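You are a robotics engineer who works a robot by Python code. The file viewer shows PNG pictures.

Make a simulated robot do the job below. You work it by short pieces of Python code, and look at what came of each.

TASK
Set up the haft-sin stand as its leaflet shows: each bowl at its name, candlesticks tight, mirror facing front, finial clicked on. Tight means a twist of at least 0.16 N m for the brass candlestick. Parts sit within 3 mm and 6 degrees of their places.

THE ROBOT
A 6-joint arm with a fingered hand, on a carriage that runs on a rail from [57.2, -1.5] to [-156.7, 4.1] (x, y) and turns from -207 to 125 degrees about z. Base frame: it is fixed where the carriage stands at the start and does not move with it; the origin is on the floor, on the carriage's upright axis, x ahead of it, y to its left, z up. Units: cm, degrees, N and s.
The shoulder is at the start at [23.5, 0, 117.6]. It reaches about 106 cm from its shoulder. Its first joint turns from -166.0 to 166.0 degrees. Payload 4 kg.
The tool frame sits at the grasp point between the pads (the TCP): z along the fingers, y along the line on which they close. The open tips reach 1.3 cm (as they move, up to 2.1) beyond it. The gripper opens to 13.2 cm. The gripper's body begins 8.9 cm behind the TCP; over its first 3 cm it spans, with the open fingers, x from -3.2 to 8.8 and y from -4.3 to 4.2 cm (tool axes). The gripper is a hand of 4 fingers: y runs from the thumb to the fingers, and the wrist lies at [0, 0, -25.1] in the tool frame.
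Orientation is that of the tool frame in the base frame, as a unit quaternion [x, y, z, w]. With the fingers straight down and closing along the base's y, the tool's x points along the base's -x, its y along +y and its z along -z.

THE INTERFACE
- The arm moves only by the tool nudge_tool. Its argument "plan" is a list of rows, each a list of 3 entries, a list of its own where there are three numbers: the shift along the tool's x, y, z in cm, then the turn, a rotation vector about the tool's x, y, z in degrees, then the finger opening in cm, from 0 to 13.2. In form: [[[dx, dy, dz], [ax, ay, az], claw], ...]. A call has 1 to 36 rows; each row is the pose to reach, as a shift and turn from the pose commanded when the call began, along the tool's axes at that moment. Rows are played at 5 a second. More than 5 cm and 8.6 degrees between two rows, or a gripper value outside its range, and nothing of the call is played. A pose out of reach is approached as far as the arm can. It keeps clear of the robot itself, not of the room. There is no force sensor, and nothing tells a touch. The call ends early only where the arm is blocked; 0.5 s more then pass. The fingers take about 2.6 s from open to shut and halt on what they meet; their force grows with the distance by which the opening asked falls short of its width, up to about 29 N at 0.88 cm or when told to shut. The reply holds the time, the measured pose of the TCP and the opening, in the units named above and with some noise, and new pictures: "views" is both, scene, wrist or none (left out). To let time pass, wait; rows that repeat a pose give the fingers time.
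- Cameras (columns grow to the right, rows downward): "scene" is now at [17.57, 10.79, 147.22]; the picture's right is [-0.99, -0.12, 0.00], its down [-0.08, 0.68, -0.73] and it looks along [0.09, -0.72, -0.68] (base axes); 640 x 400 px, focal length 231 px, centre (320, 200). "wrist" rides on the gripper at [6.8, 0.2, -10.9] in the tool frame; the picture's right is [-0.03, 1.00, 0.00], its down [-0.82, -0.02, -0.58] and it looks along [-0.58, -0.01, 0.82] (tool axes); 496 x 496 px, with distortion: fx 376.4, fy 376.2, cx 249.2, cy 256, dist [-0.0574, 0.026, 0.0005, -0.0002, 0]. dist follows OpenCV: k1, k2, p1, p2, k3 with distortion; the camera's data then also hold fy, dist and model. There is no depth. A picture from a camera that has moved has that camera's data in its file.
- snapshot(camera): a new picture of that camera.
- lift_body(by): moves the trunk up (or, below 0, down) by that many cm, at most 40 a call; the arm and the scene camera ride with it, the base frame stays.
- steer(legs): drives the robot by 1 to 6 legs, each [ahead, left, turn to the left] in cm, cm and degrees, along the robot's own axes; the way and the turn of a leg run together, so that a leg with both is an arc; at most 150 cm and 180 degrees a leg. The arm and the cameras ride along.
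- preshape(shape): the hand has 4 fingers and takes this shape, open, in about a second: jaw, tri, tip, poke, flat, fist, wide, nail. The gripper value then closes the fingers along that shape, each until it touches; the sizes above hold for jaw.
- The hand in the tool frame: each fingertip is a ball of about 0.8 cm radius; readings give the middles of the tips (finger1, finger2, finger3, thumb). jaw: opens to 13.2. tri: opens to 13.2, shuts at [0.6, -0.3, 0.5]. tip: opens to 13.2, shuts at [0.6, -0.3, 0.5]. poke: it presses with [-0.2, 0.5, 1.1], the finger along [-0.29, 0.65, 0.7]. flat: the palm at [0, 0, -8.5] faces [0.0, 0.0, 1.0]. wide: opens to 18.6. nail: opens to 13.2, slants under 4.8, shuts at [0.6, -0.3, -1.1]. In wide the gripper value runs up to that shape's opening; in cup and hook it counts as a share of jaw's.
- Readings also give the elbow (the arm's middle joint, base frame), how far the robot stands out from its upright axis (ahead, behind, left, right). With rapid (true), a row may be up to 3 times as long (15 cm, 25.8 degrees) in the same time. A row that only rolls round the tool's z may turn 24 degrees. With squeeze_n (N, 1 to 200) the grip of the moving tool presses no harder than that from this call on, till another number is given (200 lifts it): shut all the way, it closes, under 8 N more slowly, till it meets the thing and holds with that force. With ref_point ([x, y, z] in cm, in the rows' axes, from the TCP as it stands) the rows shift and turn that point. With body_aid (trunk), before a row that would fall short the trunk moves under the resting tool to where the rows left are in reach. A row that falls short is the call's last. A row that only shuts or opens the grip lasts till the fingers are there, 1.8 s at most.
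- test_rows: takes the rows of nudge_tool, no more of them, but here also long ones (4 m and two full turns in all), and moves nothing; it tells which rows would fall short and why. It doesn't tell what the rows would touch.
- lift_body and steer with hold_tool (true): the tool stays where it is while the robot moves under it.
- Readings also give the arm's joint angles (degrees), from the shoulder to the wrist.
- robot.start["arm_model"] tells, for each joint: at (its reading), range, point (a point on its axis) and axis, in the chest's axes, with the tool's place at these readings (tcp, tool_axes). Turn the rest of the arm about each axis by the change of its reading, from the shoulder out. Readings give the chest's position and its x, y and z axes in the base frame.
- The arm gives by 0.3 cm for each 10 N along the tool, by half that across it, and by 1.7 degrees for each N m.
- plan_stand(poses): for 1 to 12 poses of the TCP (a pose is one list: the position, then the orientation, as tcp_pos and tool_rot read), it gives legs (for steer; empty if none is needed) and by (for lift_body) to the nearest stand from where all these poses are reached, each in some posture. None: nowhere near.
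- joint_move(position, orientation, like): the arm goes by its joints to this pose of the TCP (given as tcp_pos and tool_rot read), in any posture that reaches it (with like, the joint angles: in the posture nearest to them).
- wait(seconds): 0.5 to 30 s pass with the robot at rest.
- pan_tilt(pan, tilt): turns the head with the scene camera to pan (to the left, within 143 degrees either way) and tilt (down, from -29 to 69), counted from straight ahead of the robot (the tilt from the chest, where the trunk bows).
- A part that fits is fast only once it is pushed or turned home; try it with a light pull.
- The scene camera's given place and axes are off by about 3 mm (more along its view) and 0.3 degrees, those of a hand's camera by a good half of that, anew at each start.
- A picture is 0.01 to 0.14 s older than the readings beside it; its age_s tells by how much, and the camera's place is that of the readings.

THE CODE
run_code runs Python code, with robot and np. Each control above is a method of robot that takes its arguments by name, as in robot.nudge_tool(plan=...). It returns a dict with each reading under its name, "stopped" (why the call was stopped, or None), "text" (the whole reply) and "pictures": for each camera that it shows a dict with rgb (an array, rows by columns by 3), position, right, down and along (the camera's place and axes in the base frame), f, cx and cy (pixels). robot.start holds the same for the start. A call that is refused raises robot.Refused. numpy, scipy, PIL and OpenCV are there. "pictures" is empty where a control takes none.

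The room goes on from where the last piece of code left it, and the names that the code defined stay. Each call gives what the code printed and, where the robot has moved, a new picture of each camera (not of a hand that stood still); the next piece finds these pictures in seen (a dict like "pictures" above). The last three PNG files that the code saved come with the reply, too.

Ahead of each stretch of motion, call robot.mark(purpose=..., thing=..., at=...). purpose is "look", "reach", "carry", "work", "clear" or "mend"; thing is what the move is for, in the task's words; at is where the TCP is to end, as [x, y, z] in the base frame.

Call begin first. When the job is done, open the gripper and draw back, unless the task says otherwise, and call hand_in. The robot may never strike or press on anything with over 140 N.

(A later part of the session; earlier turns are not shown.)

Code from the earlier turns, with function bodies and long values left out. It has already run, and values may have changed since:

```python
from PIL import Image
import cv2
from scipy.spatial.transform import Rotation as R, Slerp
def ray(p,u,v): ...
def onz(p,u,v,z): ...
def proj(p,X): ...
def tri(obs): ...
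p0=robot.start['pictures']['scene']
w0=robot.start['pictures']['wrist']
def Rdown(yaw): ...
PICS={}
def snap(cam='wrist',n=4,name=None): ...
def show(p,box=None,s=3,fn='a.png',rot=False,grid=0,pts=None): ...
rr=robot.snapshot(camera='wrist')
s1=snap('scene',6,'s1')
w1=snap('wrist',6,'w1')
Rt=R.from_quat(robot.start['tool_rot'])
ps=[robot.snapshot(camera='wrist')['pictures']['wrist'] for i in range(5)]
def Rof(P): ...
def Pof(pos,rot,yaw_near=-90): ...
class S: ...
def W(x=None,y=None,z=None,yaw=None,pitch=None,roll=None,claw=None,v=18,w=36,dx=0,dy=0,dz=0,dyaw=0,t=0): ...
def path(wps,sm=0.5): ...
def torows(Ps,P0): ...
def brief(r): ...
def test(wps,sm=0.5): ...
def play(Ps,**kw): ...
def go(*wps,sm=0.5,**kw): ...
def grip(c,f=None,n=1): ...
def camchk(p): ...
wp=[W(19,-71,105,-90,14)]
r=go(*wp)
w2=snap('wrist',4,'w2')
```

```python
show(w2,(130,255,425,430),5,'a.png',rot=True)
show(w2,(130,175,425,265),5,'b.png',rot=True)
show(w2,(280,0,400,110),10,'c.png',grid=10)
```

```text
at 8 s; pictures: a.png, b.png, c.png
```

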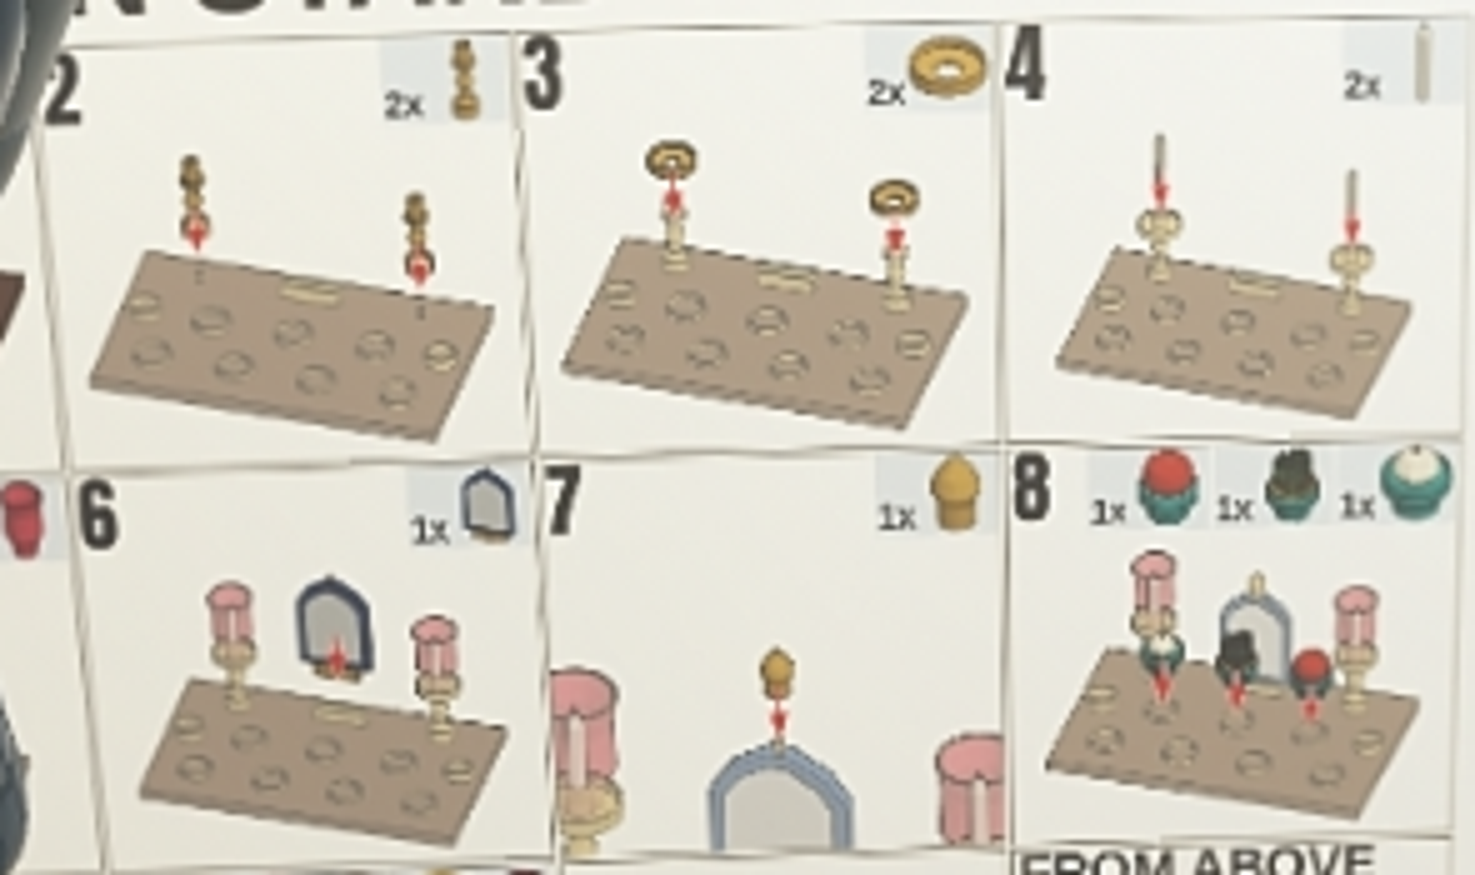

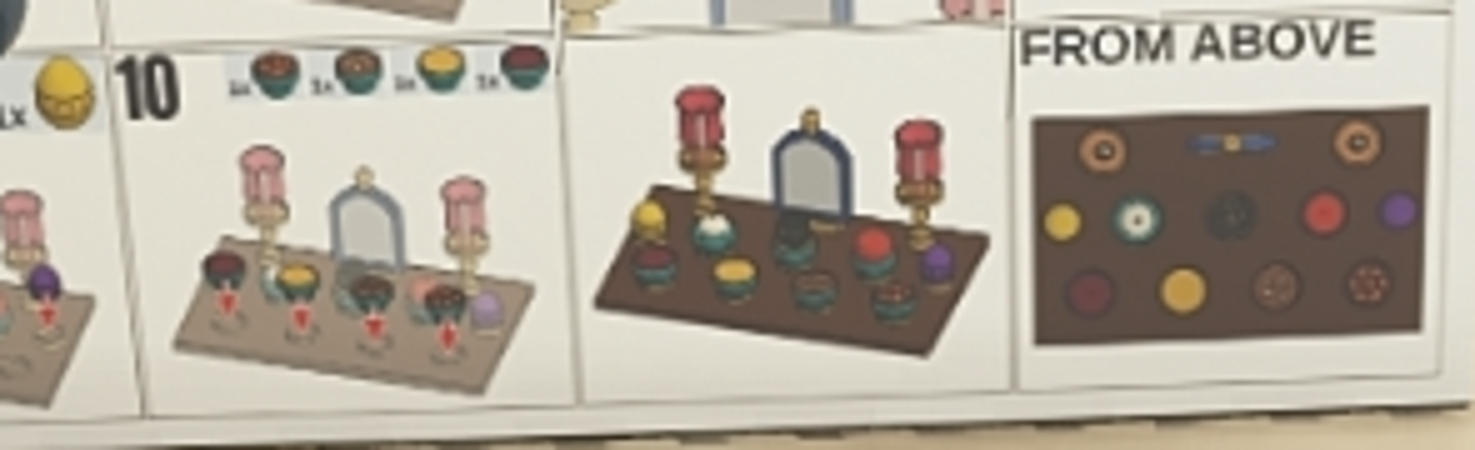

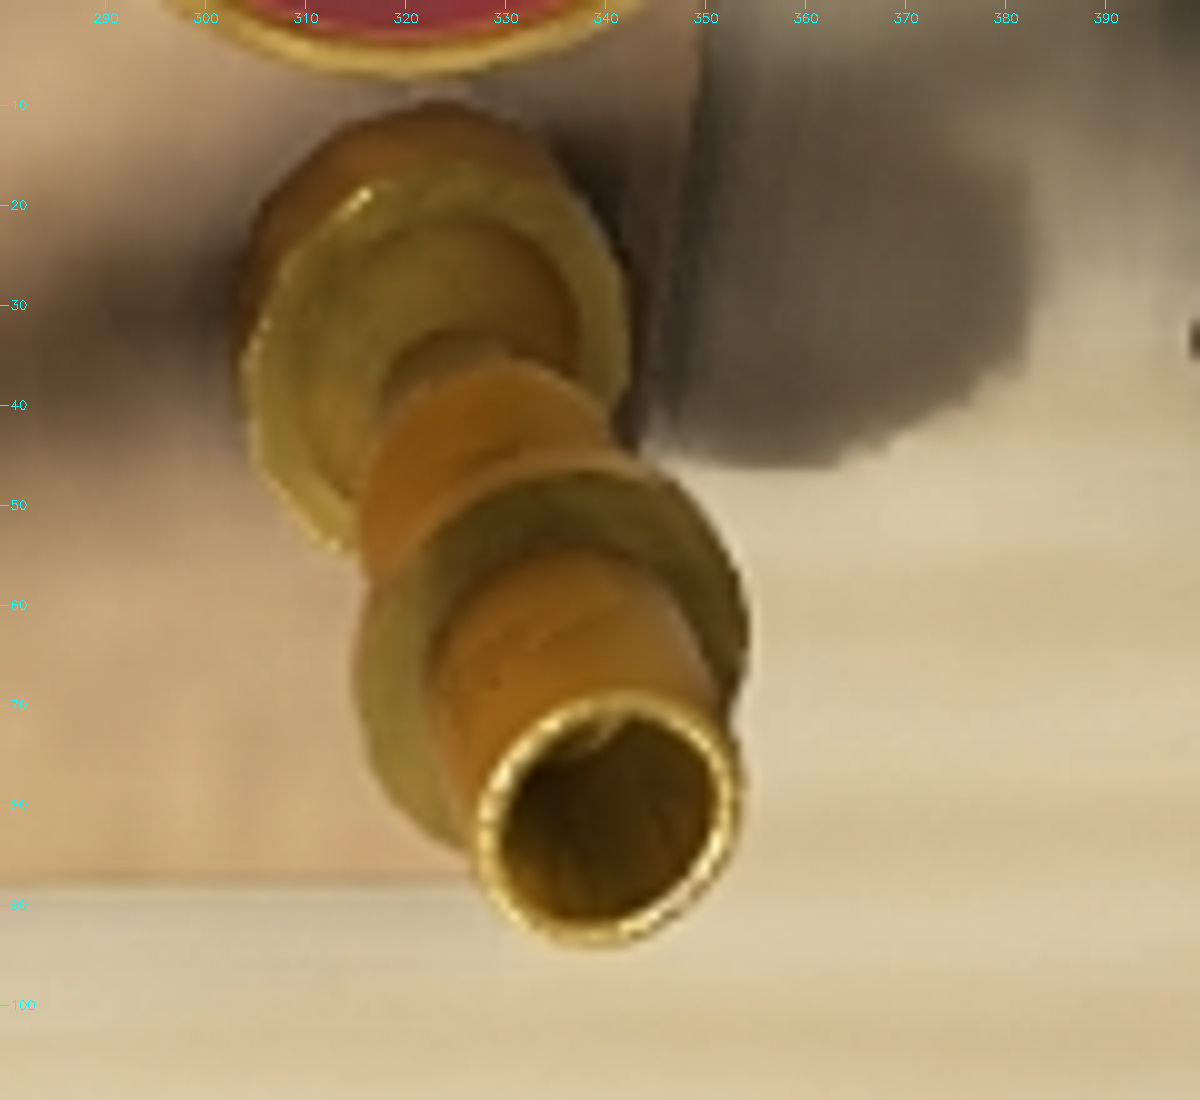

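```python
s2=snap('scene',4,'s2')
print(tri([(w1,291.5,15.5),(w2,403.8,41.2)]))
b=onz(w2,322.5,29,79.4); print('base',b)
for z in (86,86.5,87,87.5,88): print(z,onz(w2,340.3,81.5,z))
print(tri([(w2,340.3,81.5),(s1,355.8,164.5),(p0,325,165.3)]))
show(w2,(0,10,190,160),7,'a.png',grid=10)
show(s2,(335,140,425,255),10,'b.png',grid=10)
show(p0,(305,150,450,255),10,'c.png',grid=10)
```

```text
(array([ 32.35, -73.78,  79.49]), [array([-1. ,  0.2]), array([ 0.9, -0.5])])
base [ 25.22 -72.78  79.4 ]
86 [ 25.79 -74.25  86.  ]
86.5 [ 25.67 -74.02  86.5 ]
87 [ 25.55 -73.79  87.  ]
87.5 [ 25.43 -73.56  87.5 ]
88 [ 25.31 -73.33  88.  ]
(array([ 25.71, -73.49,  88.49]), [array([6.7, 5.3]), array([1. , 0.7]), array([0.2, 0.3])])
at 8 s; pictures: a.png, b.png, c.png
```

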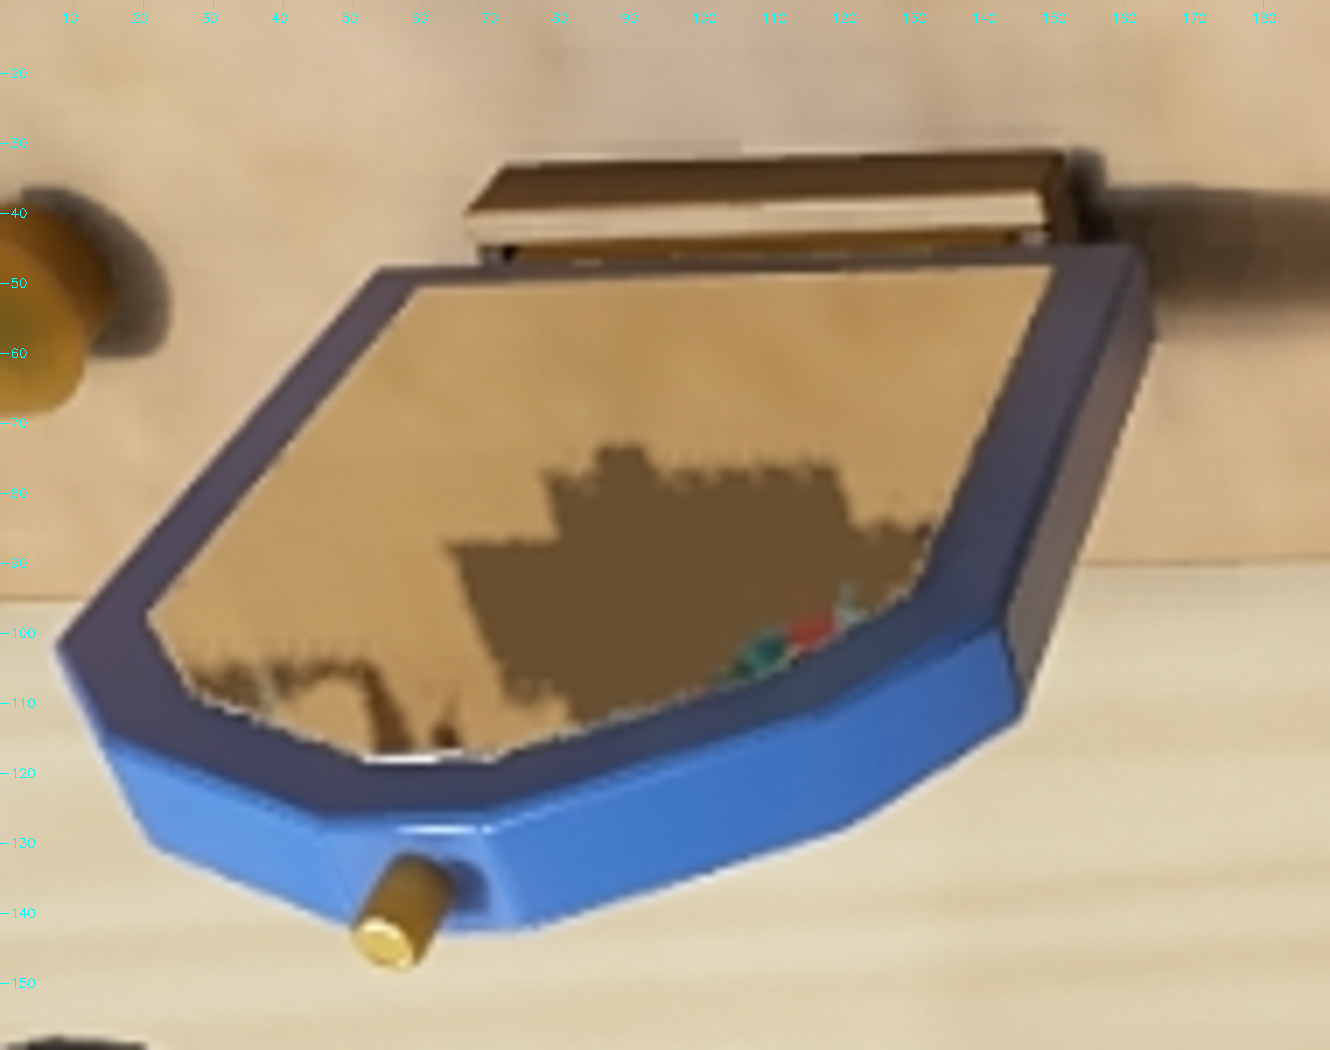

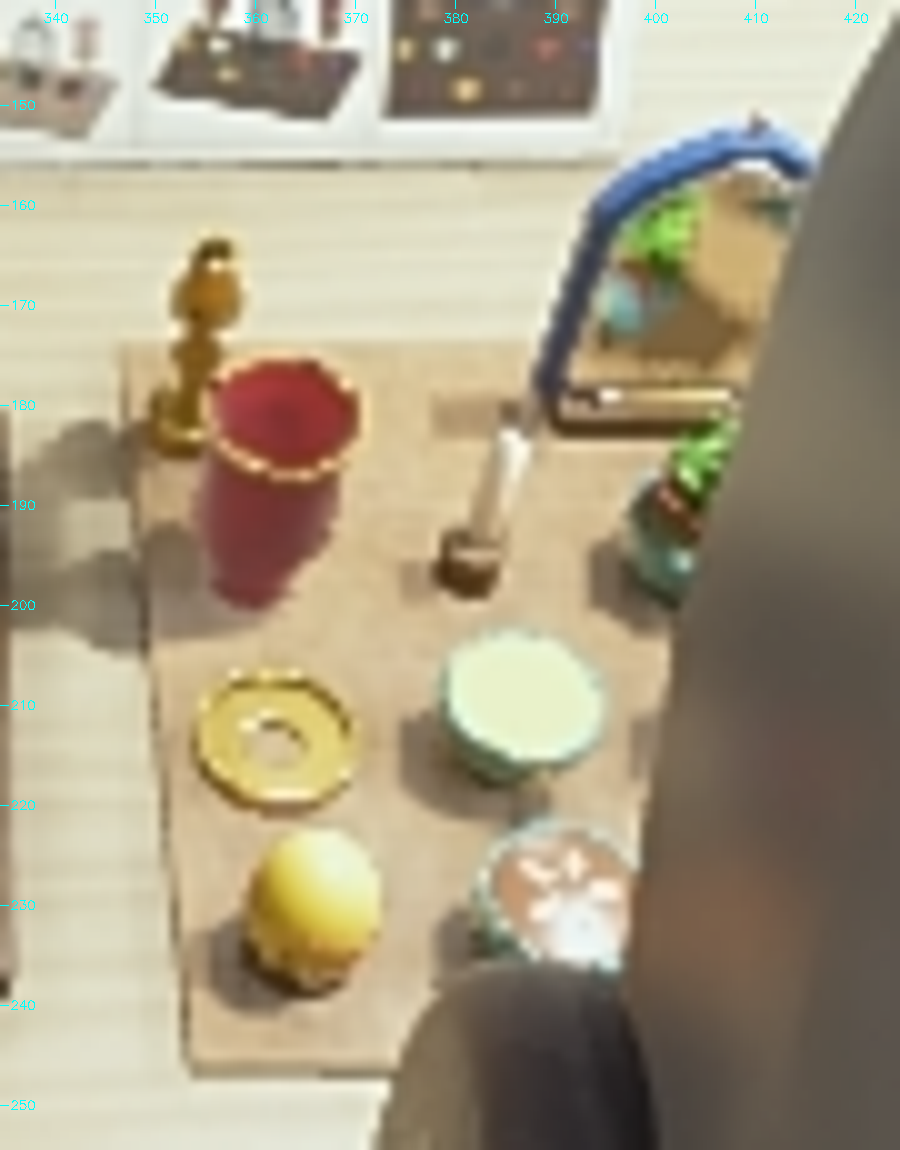

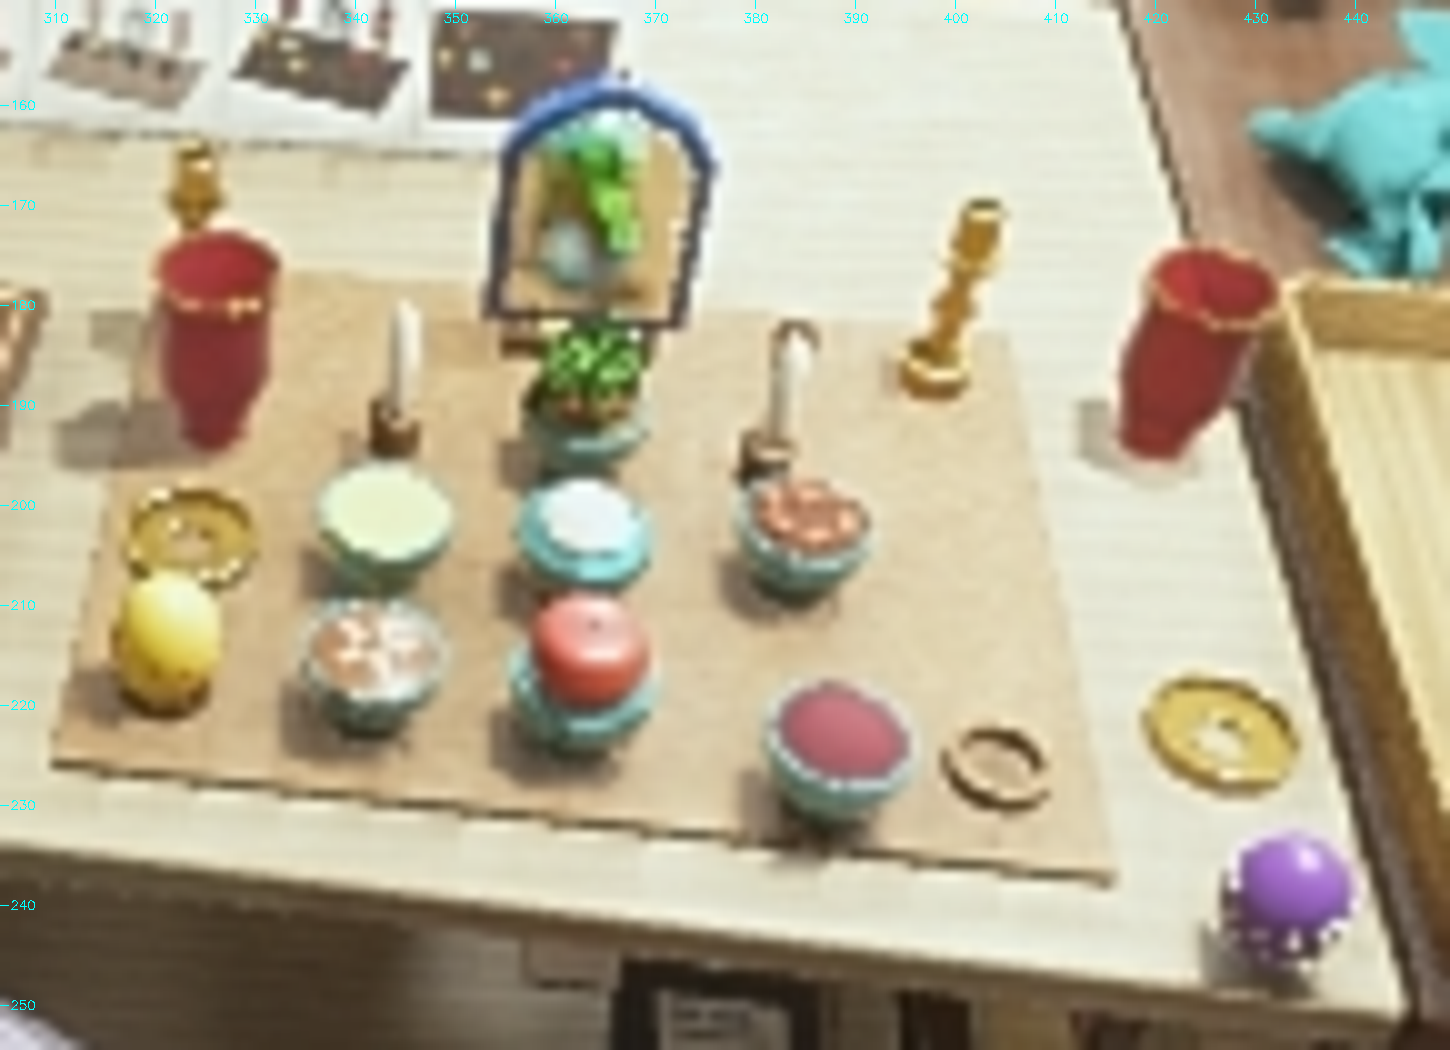

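```python
robot.mark(purpose='reach',thing='first brass candlestick',at=[25.4,-73.2,87.5])
r=robot.preshape(shape='tri'); S.claw=13.2; print(r['fingertips'],r['finger_gap'])
wp=[W(25.4,-73.2,95,-60,0,claw=4.5)]
r=go(*wp); print(r['fingertips'])
w3=snap('wrist',3,'w3'); camchk(w3); show(w3,None,2.5,'a.png',grid=20)
```

```text
[[1.81, 7.43, 0.54], [-1.79, 7.38, 0.46], [-1.79, -7.37, 0.49], [1.82, -7.41, 0.46]] 13.15
t 11.2 cmd [ 25.4 -73.2  95.  -60.    0.    0. ] err [-0.02  0.06 -0.07 -0.   -0.1   0.06] gap 4.17 J [30.7, 36.2, 0.0, 110.6, -0.3, 33.2, -121.4] stop None
[[1.76, 2.62, 0.51], [-1.77, 2.56, 0.53], [-1.76, -2.58, 0.51], [1.82, -2.85, 0.47]]
cam in cmd tool [  7.097    0.0676 -10.88  ] [-0.0215  0.9998  0.0037] [-0.5762 -0.0152  0.8172]
at 11 s; pictures: scene, wrist, a.png
```

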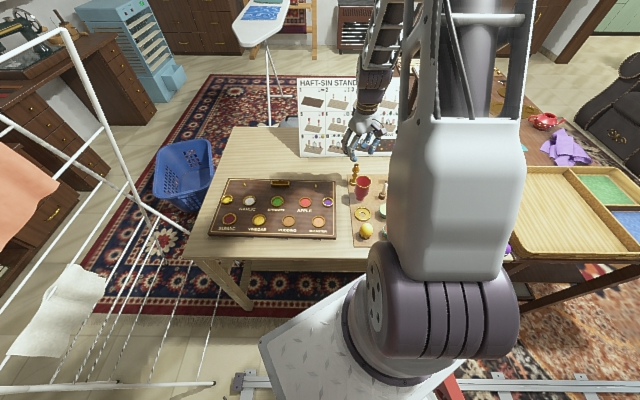

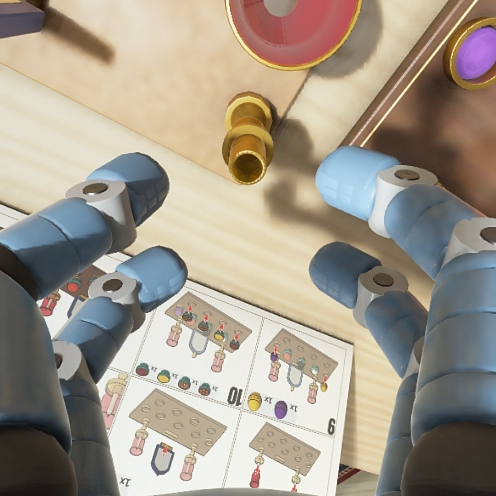

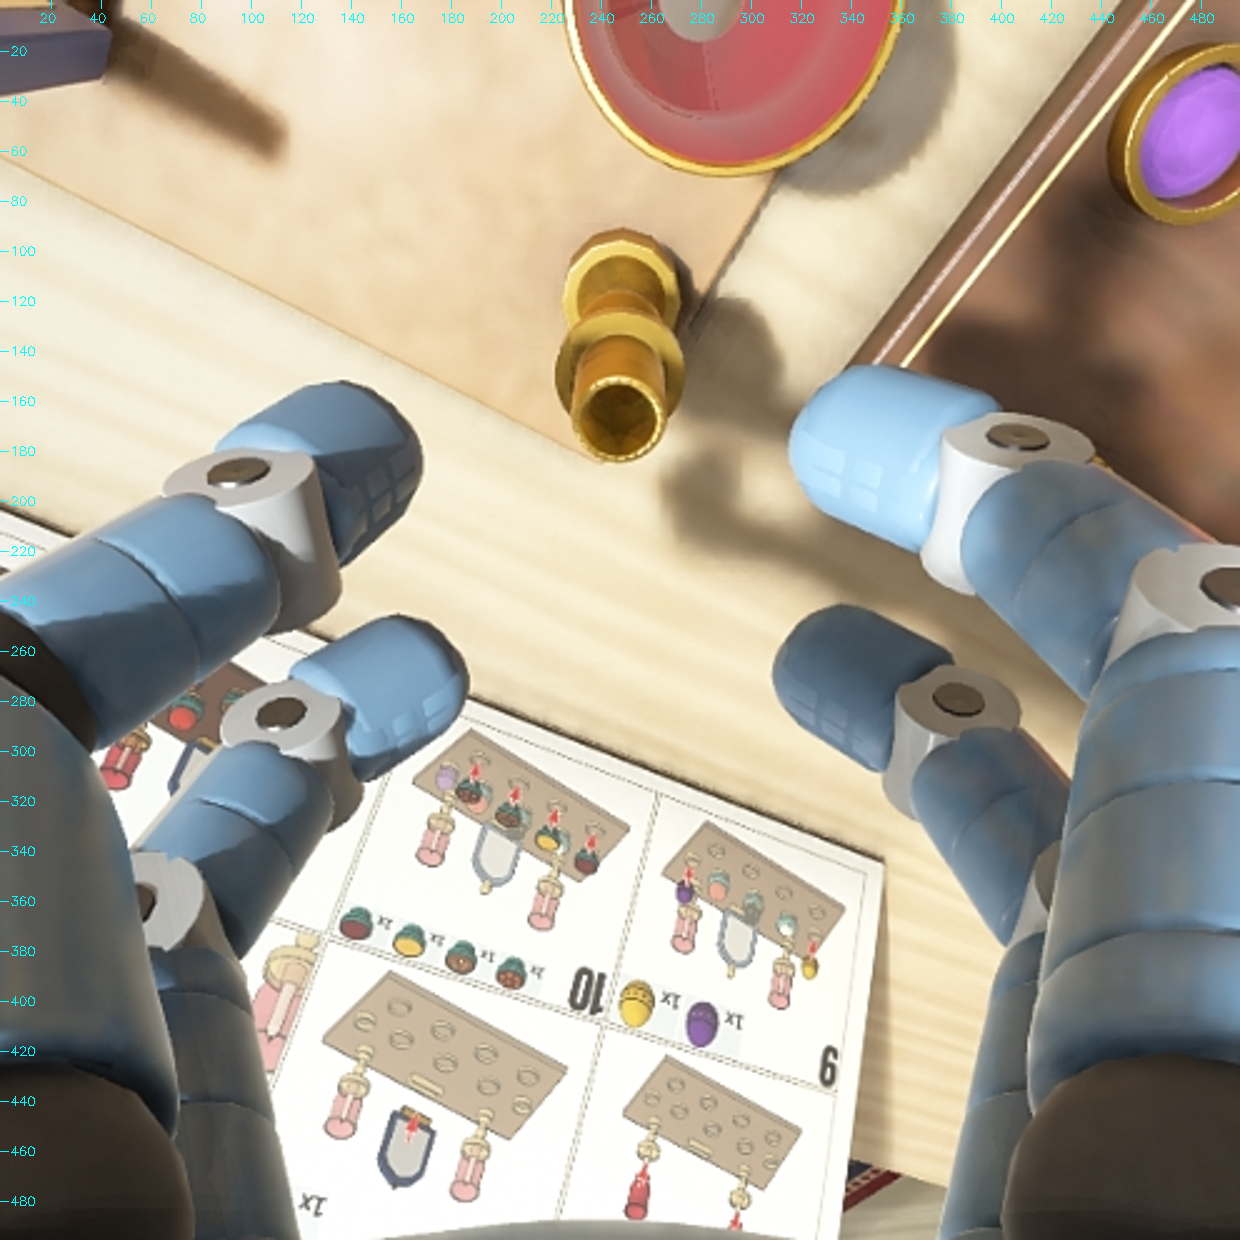

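```python
show(w3,(205,80,295,195),10,'a.png',grid=10)
show(w3,(70,135,440,325),4,'b.png',grid=20)
from scipy.optimize import least_squares
from scipy.ndimage import map_coordinates, gaussian_filter
def circ(c,r,a0=0,a1=360,n=72):
    a=np.radians(np.linspace(a0,a1,n,endpoint=(a1-a0)%360!=0)); return np.c_[c[0]+r*np.cos(a),c[1]+r*np.sin(a),np.full(n,c[2])]
def ov(p,curves,box,s=8,fn='a.png',grid=10):
    pts=np.vstack([proj(p,c) for c in curves]); show(p,box,s,fn,grid=grid,pts=pts)
def edges(p,X,rng=2.5,sig=0.6,pol=None):
    uv=proj(p,X); t=np.gradient(uv,axis=0); nrm=np.c_[t[:,1],-t[:,0]]; nrm/=np.linalg.norm(nrm,axis=1)[:,None]
    im=gaussian_filter(p['rgb'].astype(float),(sig,sig,0)); ss=np.arange(-rng-.5,rng+.51,0.1); out=[]
    H,Wd=im.shape[:2]
    for q,n in zip(uv,nrm):
        L=q+ss[:,None]*n
        if L.min()<1 or L[:,0].max()>Wd-2 or L[:,1].max()>H-2: continue
        v=np.stack([map_coordinates(im[...,k],[L[:,1],L[:,0]],order=1) for k in range(3)],1)
        g=np.linalg.norm(v[10:]-v[:-10],axis=1); g=gaussian_filter(g,2); i=g.argmax()
        if 0<i<len(g)-1 and g[i]>8: out.append(L[i+5])
    return np.array(out).reshape(-1,2)
def backz(p,uv,z): return np.array([onz(p,u,v,z) for u,v in uv])
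def fitc(views,c,r,fixz=False,fixr=False,its=3,rng=2.5):
    # views: (pic,a0,a1)
    x=np.array([*c,r],float)
    for it in range(its):
        E=[(p,edges(p,circ(x[:3],x[3],a0,a1),rng if it==0 else min(rng,1.5))) for p,a0,a1 in views]
        RR=[(np.array(p['position']),np.array([ray(p,u,v)[1] for u,v in e])) for p,e in E if len(e)]
        x0=x.copy()
        def f(y):
            res=[]
            for o,D in RR:
                Q=o+D*((y[2]-o[2])/D[:,2])[:,None]; res.append(np.hypot(Q[:,0]-y[0],Q[:,1]-y[1])-y[3])
            res.append([100*fixz*(y[2]-x0[2]),100*fixr*(y[3]-x0[3])]); return np.concatenate(res)
        s=least_squares(f,x,loss='soft_l1',f_scale=0.02); x=s.x
    print('circle',np.round(x,3),'mad',round(float(np.median(abs(s.fun))),3),'n',[len(e) for p,e in E]); return x
print(tri([(w2,340.3,81.5),(w3,247,166.5)]))
print(tri([(w1,330.8,230.5),(w3,353,345)]))
```

```text
(array([ 25.2 , -73.24,  88.26]), [array([-0.8,  0.4]), array([1.3, 0. ])])
(array([ 46.53, -88.79,  78.55]), [array([-0.5,  0.1]), array([ 0.6, -0.1])])
at 11 s; pictures: a.png, b.png
```

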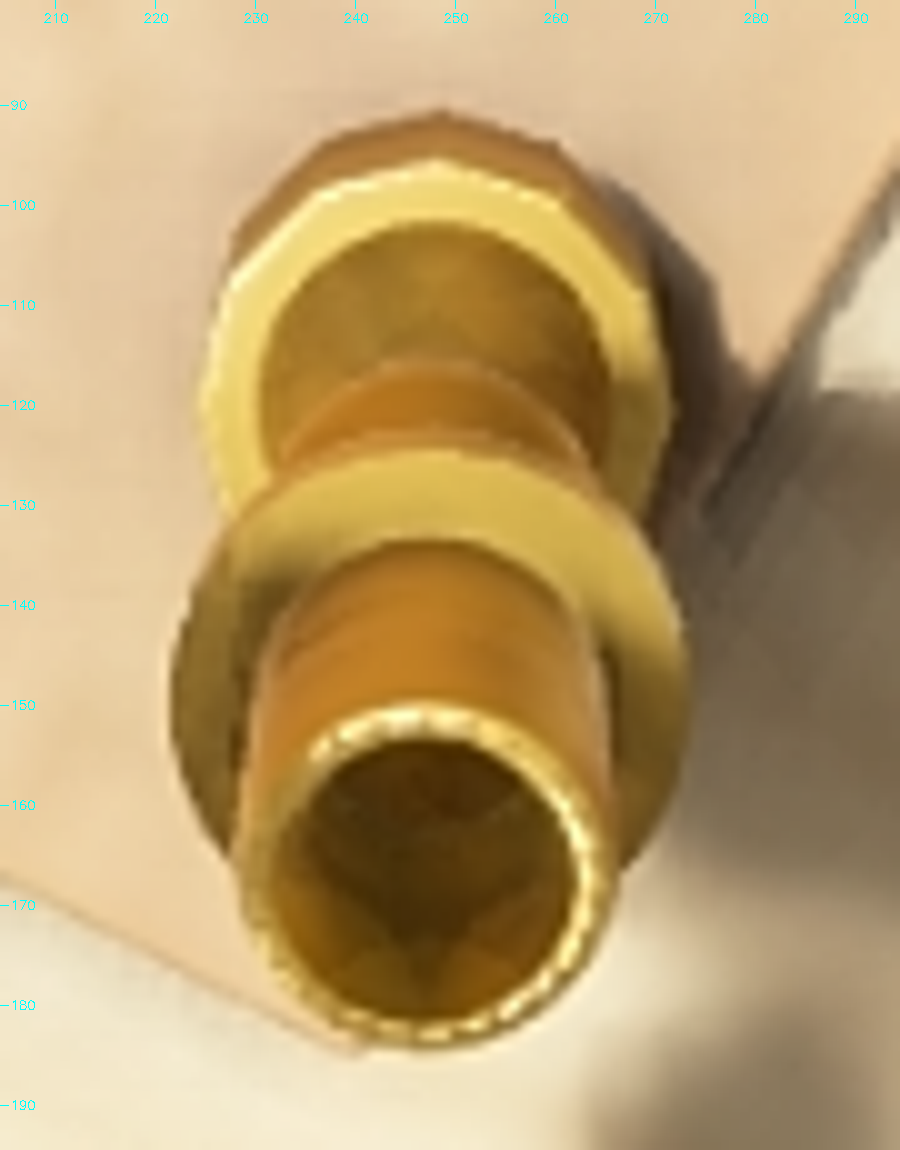

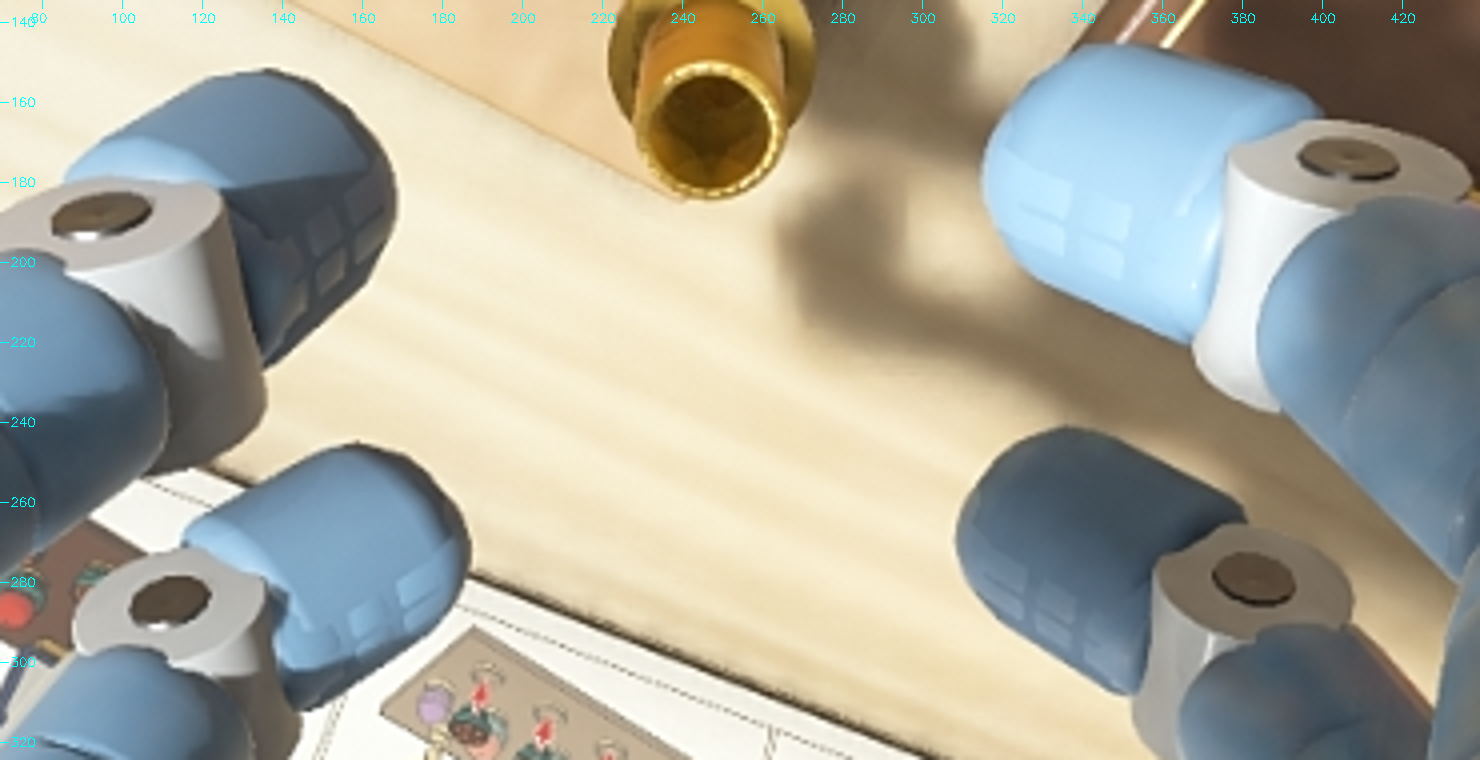

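```python
def T2B(X,P=None):
    P=S.P if P is None else P
    return Rof(P).apply(np.atleast_2d(X))+P[:3]
tips=np.array(S.last['fingertips'])
print(proj(w3,T2B(tips)))
cur=[]
for t in T2B(tips):
    o=np.array(w3['position']); d=t-o; d/=np.linalg.norm(d); e1=np.cross(d,[0,0,1]); e1/=np.linalg.norm(e1); e2=np.cross(d,e1)
    a=np.linspace(0,2*np.pi,40); cur.append(t+0.8*(np.cos(a)[:,None]*e1+np.sin(a)[:,None]*e2))
ov(w3,cur,(70,135,440,325),4,'b.png',20)
top=fitc([(w2,0,360),(w3,0,360)],[25.2,-73.24,88.26],0.76)
def hz(p,u,v,xy):
    o,d=ray(p,u,v); t=np.dot(np.array(xy)-o[:2],d[:2])/np.dot(d[:2],d[:2]); X=o+t*d; return X
for nm,(u,v),(uL,uR) in [('collar',(247.5,149.3),(221.5,273.5)),('basetop',(248,119),(224.5,272))]:
    X=hz(w3,u,v,top[:2]); print(nm,X,np.linalg.norm(onz(w3,uL,v,X[2])-onz(w3,uR,v,X[2])))
print('sleeve',np.linalg.norm(onz(w3,228.3,167,top[2])-onz(w3,266,167,top[2])))
for z in (78.3,78.5,78.7,78.9): print(z,np.linalg.norm(onz(w3,248.5,90.5,z)[:2]-top[:2]),np.linalg.norm(onz(w2,322,9.5,z)[:2]-top[:2]))
sift=cv2.SIFT_create(contrastThreshold=0.02)
def feats(p):
    g=cv2.resize(cv2.cvtColor(p['rgb'],cv2.COLOR_RGB2GRAY),None,fx=2,fy=2,interpolation=cv2.INTER_CUBIC)
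    k,d=sift.detectAndCompute(g,None); return (np.array([x.pt for x in k])-0.25+.5)/2-.5,d
def match(a,b,thr=3):
    ka,da=feats(a);kb,db=feats(b); out=[]
    for m,n in cv2.BFMatcher().knnMatch(da,db,k=2):
        if m.distance<0.7*n.distance:
            X,e=tri([(a,*ka[m.queryIdx]),(b,*kb[m.trainIdx])])
            if np.abs(e).max()<thr and 70<X[2]<110 and np.linalg.norm(X-a['position'])>15: out.append((ka[m.queryIdx],kb[m.trainIdx],X,e))
    return out
for a,b in ((w1,w2),(w1,w3),(w2,w3)):
    M=match(a,b); print(len(M),np.mean([m[3] for m in M],0),np.std([m[3] for m in M],0))
```

```text
[[331.4  187.99]
 [320.29 272.46]
 [186.41 274.55]
 [165.48 189.83]]
circle [ 25.3  -73.45  87.83   0.74] mad 0.028 n [71, 61]
collar [ 25.26 -73.47  85.11] 2.9389080118557467
basetop [ 25.25 -73.48  78.83] 3.3446556276228407
sleeve 1.9015113243605257
78.3 1.8019754730915765 1.8169013627948538
78.5 1.841614493852026 1.8762187869132005
78.7 1.8812548021867572 1.9360108970637238
78.9 1.920896318383211 1.9962350396874784
115 [[ 0.14 -0.06]
 [-0.07  0.09]] [[0.25 0.14]
 [0.15 0.14]]
180 [[-0.64  0.14]
 [ 0.7  -0.15]] [[0.25 0.07]
 [0.25 0.08]]
97 [[-0.3   0.11]
 [ 0.46  0.02]] [[0.24 0.18]
 [0.31 0.19]]
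at 11 s; pictures: b.png
```

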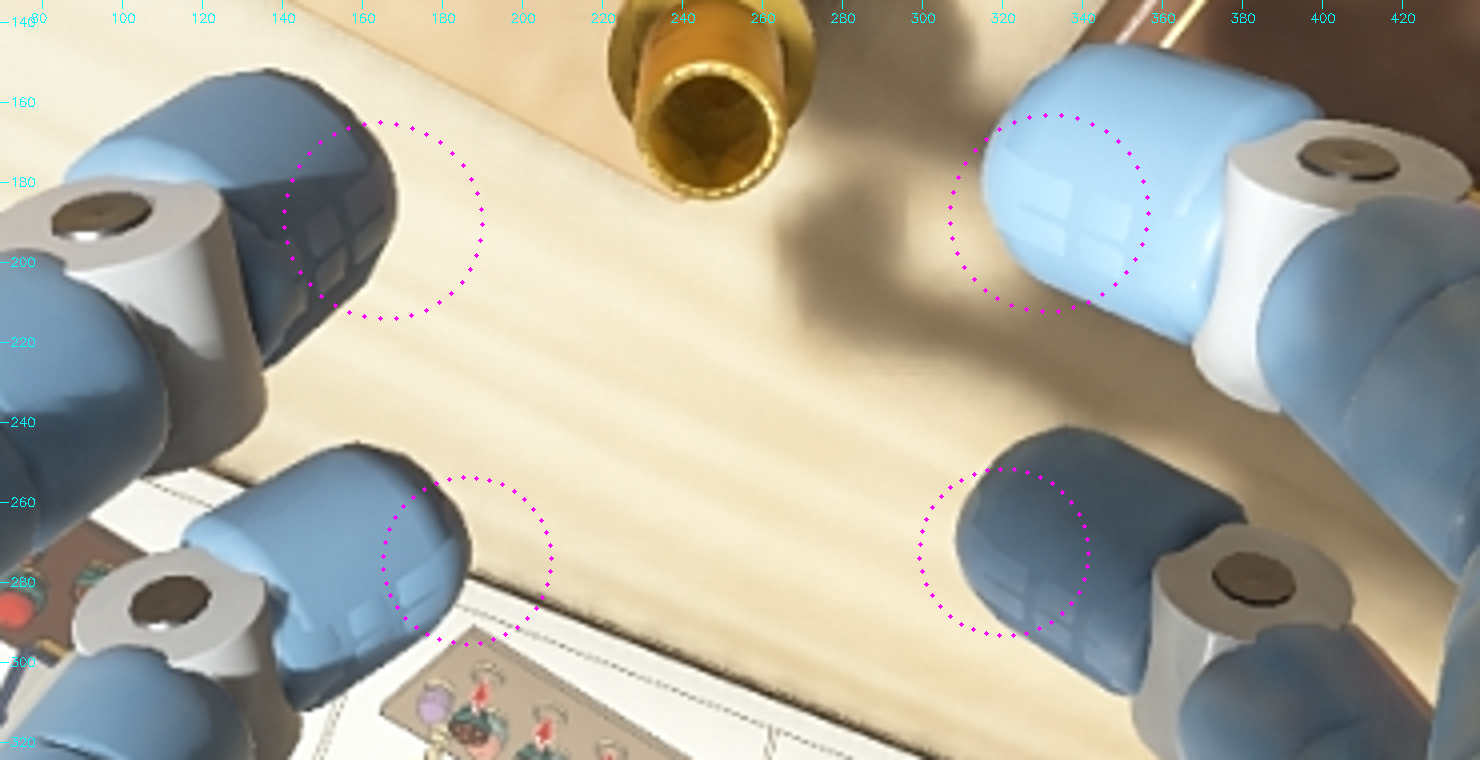

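```python
np.set_printoptions(precision=4)
print({k:v for k,v in seen['wrist'].items() if k!='rgb'})
print({k:v for k,v in w3.items() if k!='rgb'})
print(S.last['text'])
print(robot.start['pictures']['wrist']['position'],robot.start['tcp_pos'])
np.set_printoptions(precision=2)
import os,glob
print(glob.glob('*'))
```

```text
{'position': array([ 21.91, -67.02, 105.88]), 'right': array([ 0.8766,  0.4813, -0.0037]), 'down': array([ 0.3952, -0.7153,  0.5763]), 'along': array([ 0.2749, -0.5066, -0.8172]), 'f': 376.4, 'cx': 249.2, 'cy': 256.0, 'fy': 376.2, 'dist': array([-0.0574,  0.026 ,  0.0005, -0.0002,  0.    ]), 'model': 'radial', 'age_s': 0.101}
{'position': array([ 21.91, -67.02, 105.88]), 'right': array([ 0.8766,  0.4813, -0.0037]), 'down': array([ 0.3952, -0.7153,  0.5763]), 'along': array([ 0.2749, -0.5066, -0.8172]), 'f': 376.4, 'cx': 249.2, 'cy': 256.0, 'fy': 376.2, 'dist': array([-0.0574,  0.026 ,  0.0005, -0.0002,  0.    ]), 'model': 'radial', 'age_s': 0.101}
clock: 11.2
tcp_pos: [25.38, -73.14, 94.93]
tool_rot: [0.5, 0.866, 0.0, -0.001]
finger_gap: 4.17
shape: tri
fingertips: [[1.76, 2.62, 0.51], [-1.77, 2.56, 0.53], [-1.76, -2.58, 0.51], [1.82, -2.85, 0.47]]
joint angles: [30.7, 36.2, 0.0, 110.6, -0.3, 33.2, -121.4]
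elbow: [25.99, -49.26, 149.66]
joints allow a turn about the tool's z of: [290.0, -50.0]
trunk travel left (down, up): [-49.1, 13.7]
robot x, y, heading: [15.34, -0.66, -60.8]
stands out: [74.8, 110.6, 62.5, 174.5]
chest position: [26.76, -21.03, 117.65]
chest axes: [[0.4869, -0.8734, 0.0], [0.8734, 0.4869, 0.0], [0.0, 0.0, 1.0]]
head pan, tilt: [-30.0, 52.1]
[ 71.3  -24.06 113.1 ] [78.14, -24.14, 102.33]
['now.json', 'a.png', 'c.png', 'printed.txt', 'pics', 'b.png']
at 11 s; pictures: none, as the robot has not moved
```

```python
CAM=np.array([6.72,0.25,-10.87])
def camoff(p):
    Rt=Rof(S.P); d=np.array(p['position'])-Rt.apply(CAM)-S.P[:3]; print('TCP by camera - cmd: base',d,'tool',Rt.inv().apply(d)); return d
def at(xy,yaw,off=(1.8,0)):
    d=Rof([0,0,0,yaw,0,0]).apply([off[0],off[1],0]); return xy[0]-d[0],xy[1]-d[1]
camoff(w3)
x,y=at((25.25+0.2,-73.35-0.3),-25)
r=go(W(x,y,90.3,-25,claw=3.6,v=10)); print(r['fingertips'])
w4=snap('wrist',3,'w4'); camchk(w4); camoff(w4); show(w4,(120,70,380,320),5,'a.png',grid=10)
```

```text
TCP by camera - cmd: base [-0.35  0.24  0.01] tool [ 0.38 -0.18 -0.01]
t 13.2 cmd [ 27.08 -74.41  90.3  -25.     0.     0.  ] err [-0.11  0.06 -0.02 -0.18 -0.36 -0.04] gap 3.65 J [28.8, 42.5, 0.0, 108.2, -0.4, 29.5, -154.1] stop None
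[[1.76, 2.62, 0.51], [-1.77, 2.56, 0.53], [-1.76, -2.58, 0.51], [1.86, -2.58, 0.51]]
cam in cmd tool [  6.8775   0.3356 -10.97  ] [-0.0287  0.9996  0.0005] [-0.5751 -0.0171  0.8179]
TCP by camera - cmd: base [-0.11  0.14  0.1 ] tool [ 0.16  0.09 -0.1 ]
at 13 s; pictures: scene, wrist, a.png
```

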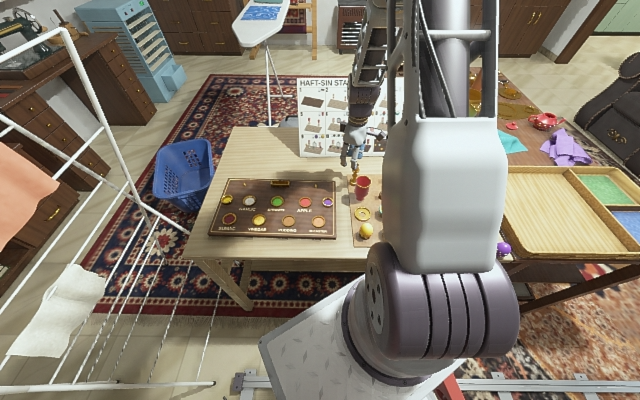

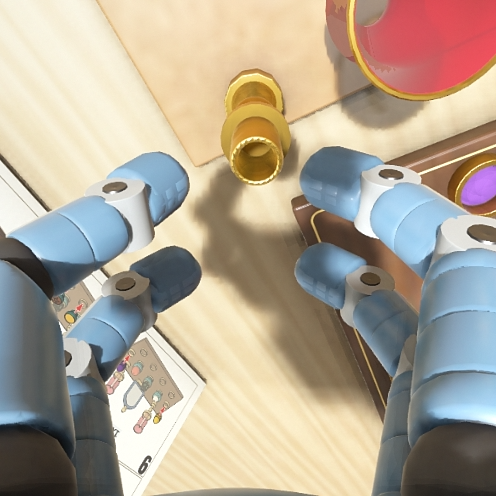

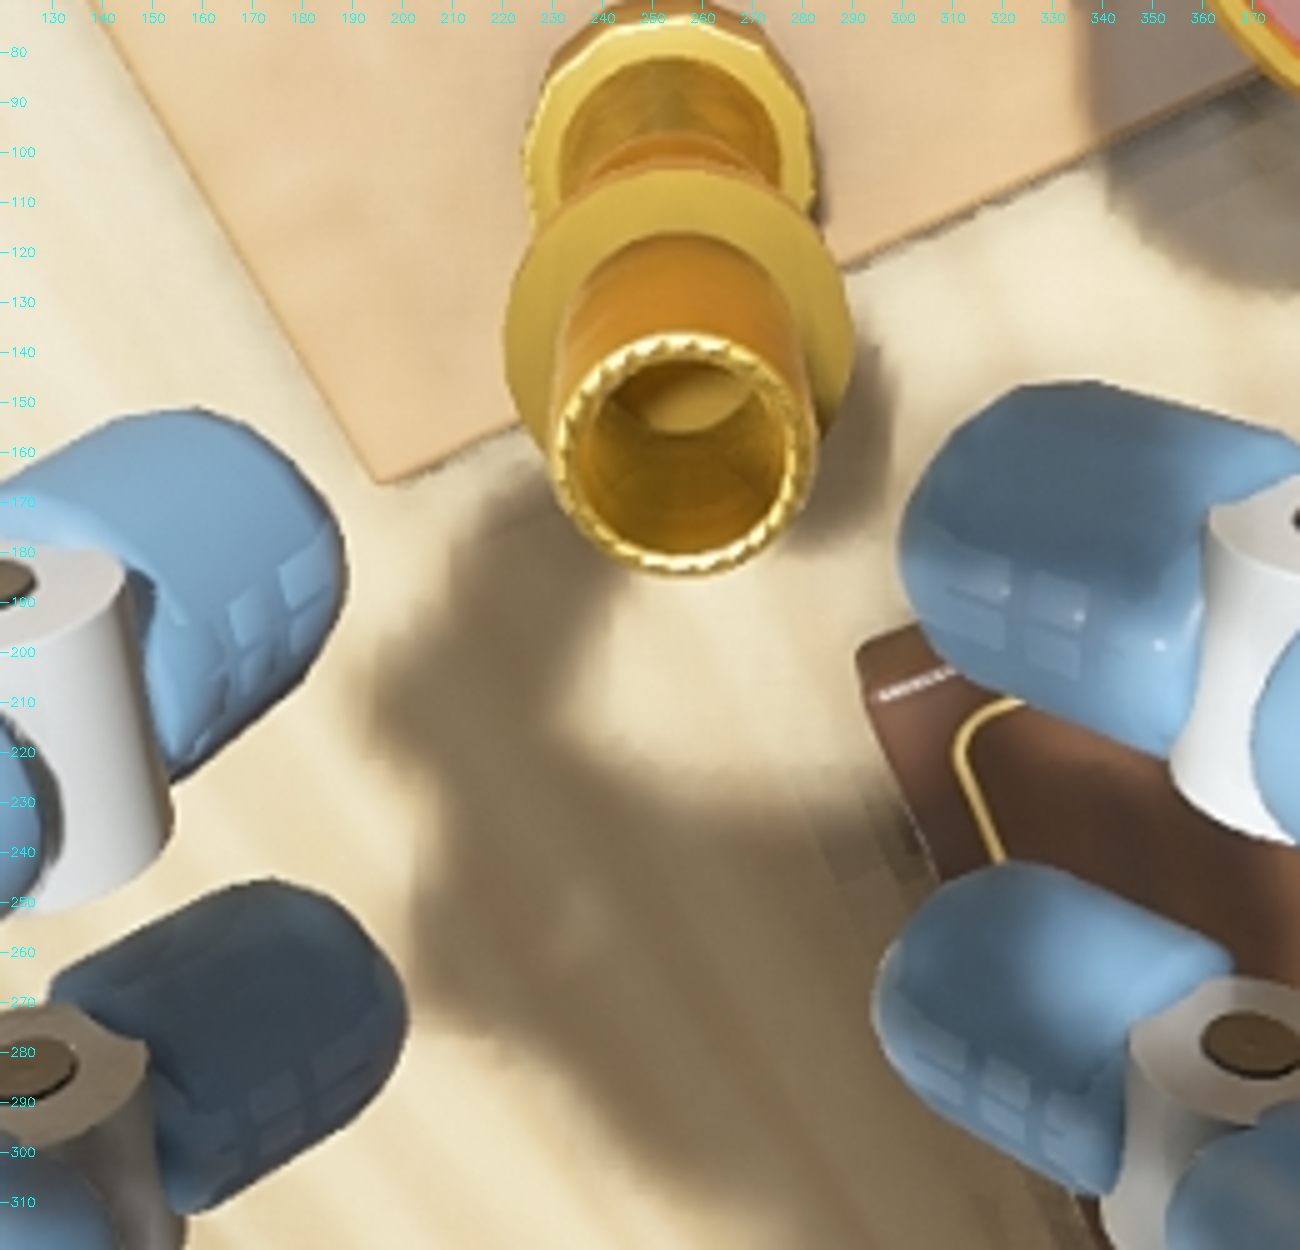

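```python
print('mat',tri([(w1,208.2,37.2),(w4,195.5,166.5)]))
print('top',tri([(w3,247,166.7),(w4,256,160.3)]),tri([(w2,340.3,81.5),(w4,256,160.3)]))
for a,b in ((w1,w4),(w3,w4)):
    M=match(a,b); print(len(M),np.mean([m[3] for m in M],0),np.std([m[3] for m in M],0))
def inTool(p,u,v,zt,cam=None):
    # point on tool plane z=zt, in tool frame, from camera model fixed on the hand
    q=dict(p); q.update(position=CAM if cam is None else cam,right=CR[0],down=CR[1],along=CR[2]); return onz(q,u,v,zt)
CR=np.array([[-0.0265,0.9996,0.0],[-0.8162,-0.0217,-0.5773],[-0.5771,-0.0153,0.8165]])
for zz in (87.8,88.0,88.2): print(zz,onz(w4,256,160.3,zz),onz(w3,247,166.7,zz),onz(w2,340.3,81.5,zz),np.linalg.norm(onz(w4,229.5,160.3,zz)-onz(w4,282.5,160.3,zz)),np.linalg.norm(onz(w3,228.3,167,zz)-onz(w3,266,167,zz)),inTool(w4,256,160.3,90.3-zz))
print(inTool(w4,189,183,0.5),inTool(w4,299,178,0.5),inTool(w4,201,273,0.5),inTool(w4,294,269,0.5))
```

```text
mat (array([ 27.35, -78.1 ,  79.19]), [array([-0.2,  0.1]), array([0.2, 0. ])])
top (array([ 25.03, -72.96,  89.37]), [array([0.9, 2.3]), array([ 0.7, -3.3])]) (array([ 25.28, -73.11,  88.61]), [array([1.5, 0.8]), array([-0.4, -3.3])])
13 [[-0.12  0.05]
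 [ 0.08  0.  ]] [[0.15 0.09]
 [0.23 0.  ]]
57 [[-0.14  0.54]
 [ 0.48 -0.52]] [[0.25 0.39]
 [0.39 0.43]]
87.8 [ 25.67 -73.28  87.8 ] [ 25.24 -73.44  87.8 ] [ 25.36 -73.43  87.8 ] 1.9740507055411989 1.9050207949408575 [1.6  0.37 2.5 ]
88.0 [ 25.6  -73.24  88.  ] [ 25.2  -73.37  88.  ] [ 25.31 -73.33  88.  ] 1.9447403758375372 1.8839475560587664 [1.68 0.36 2.3 ]
88.2 [ 25.53 -73.21  88.2 ] [ 25.16 -73.3   88.2 ] [ 25.26 -73.24  88.2 ] 1.9154300461338776 1.8628743171766757 [1.75 0.36 2.1 ]
[ 1.65 -1.85  0.5 ] [1.73 1.73 0.5 ] [-2.06 -1.83  0.5 ] [-1.97  1.72  0.5 ]
at 13 s; pictures: none, as the robot has not moved
```

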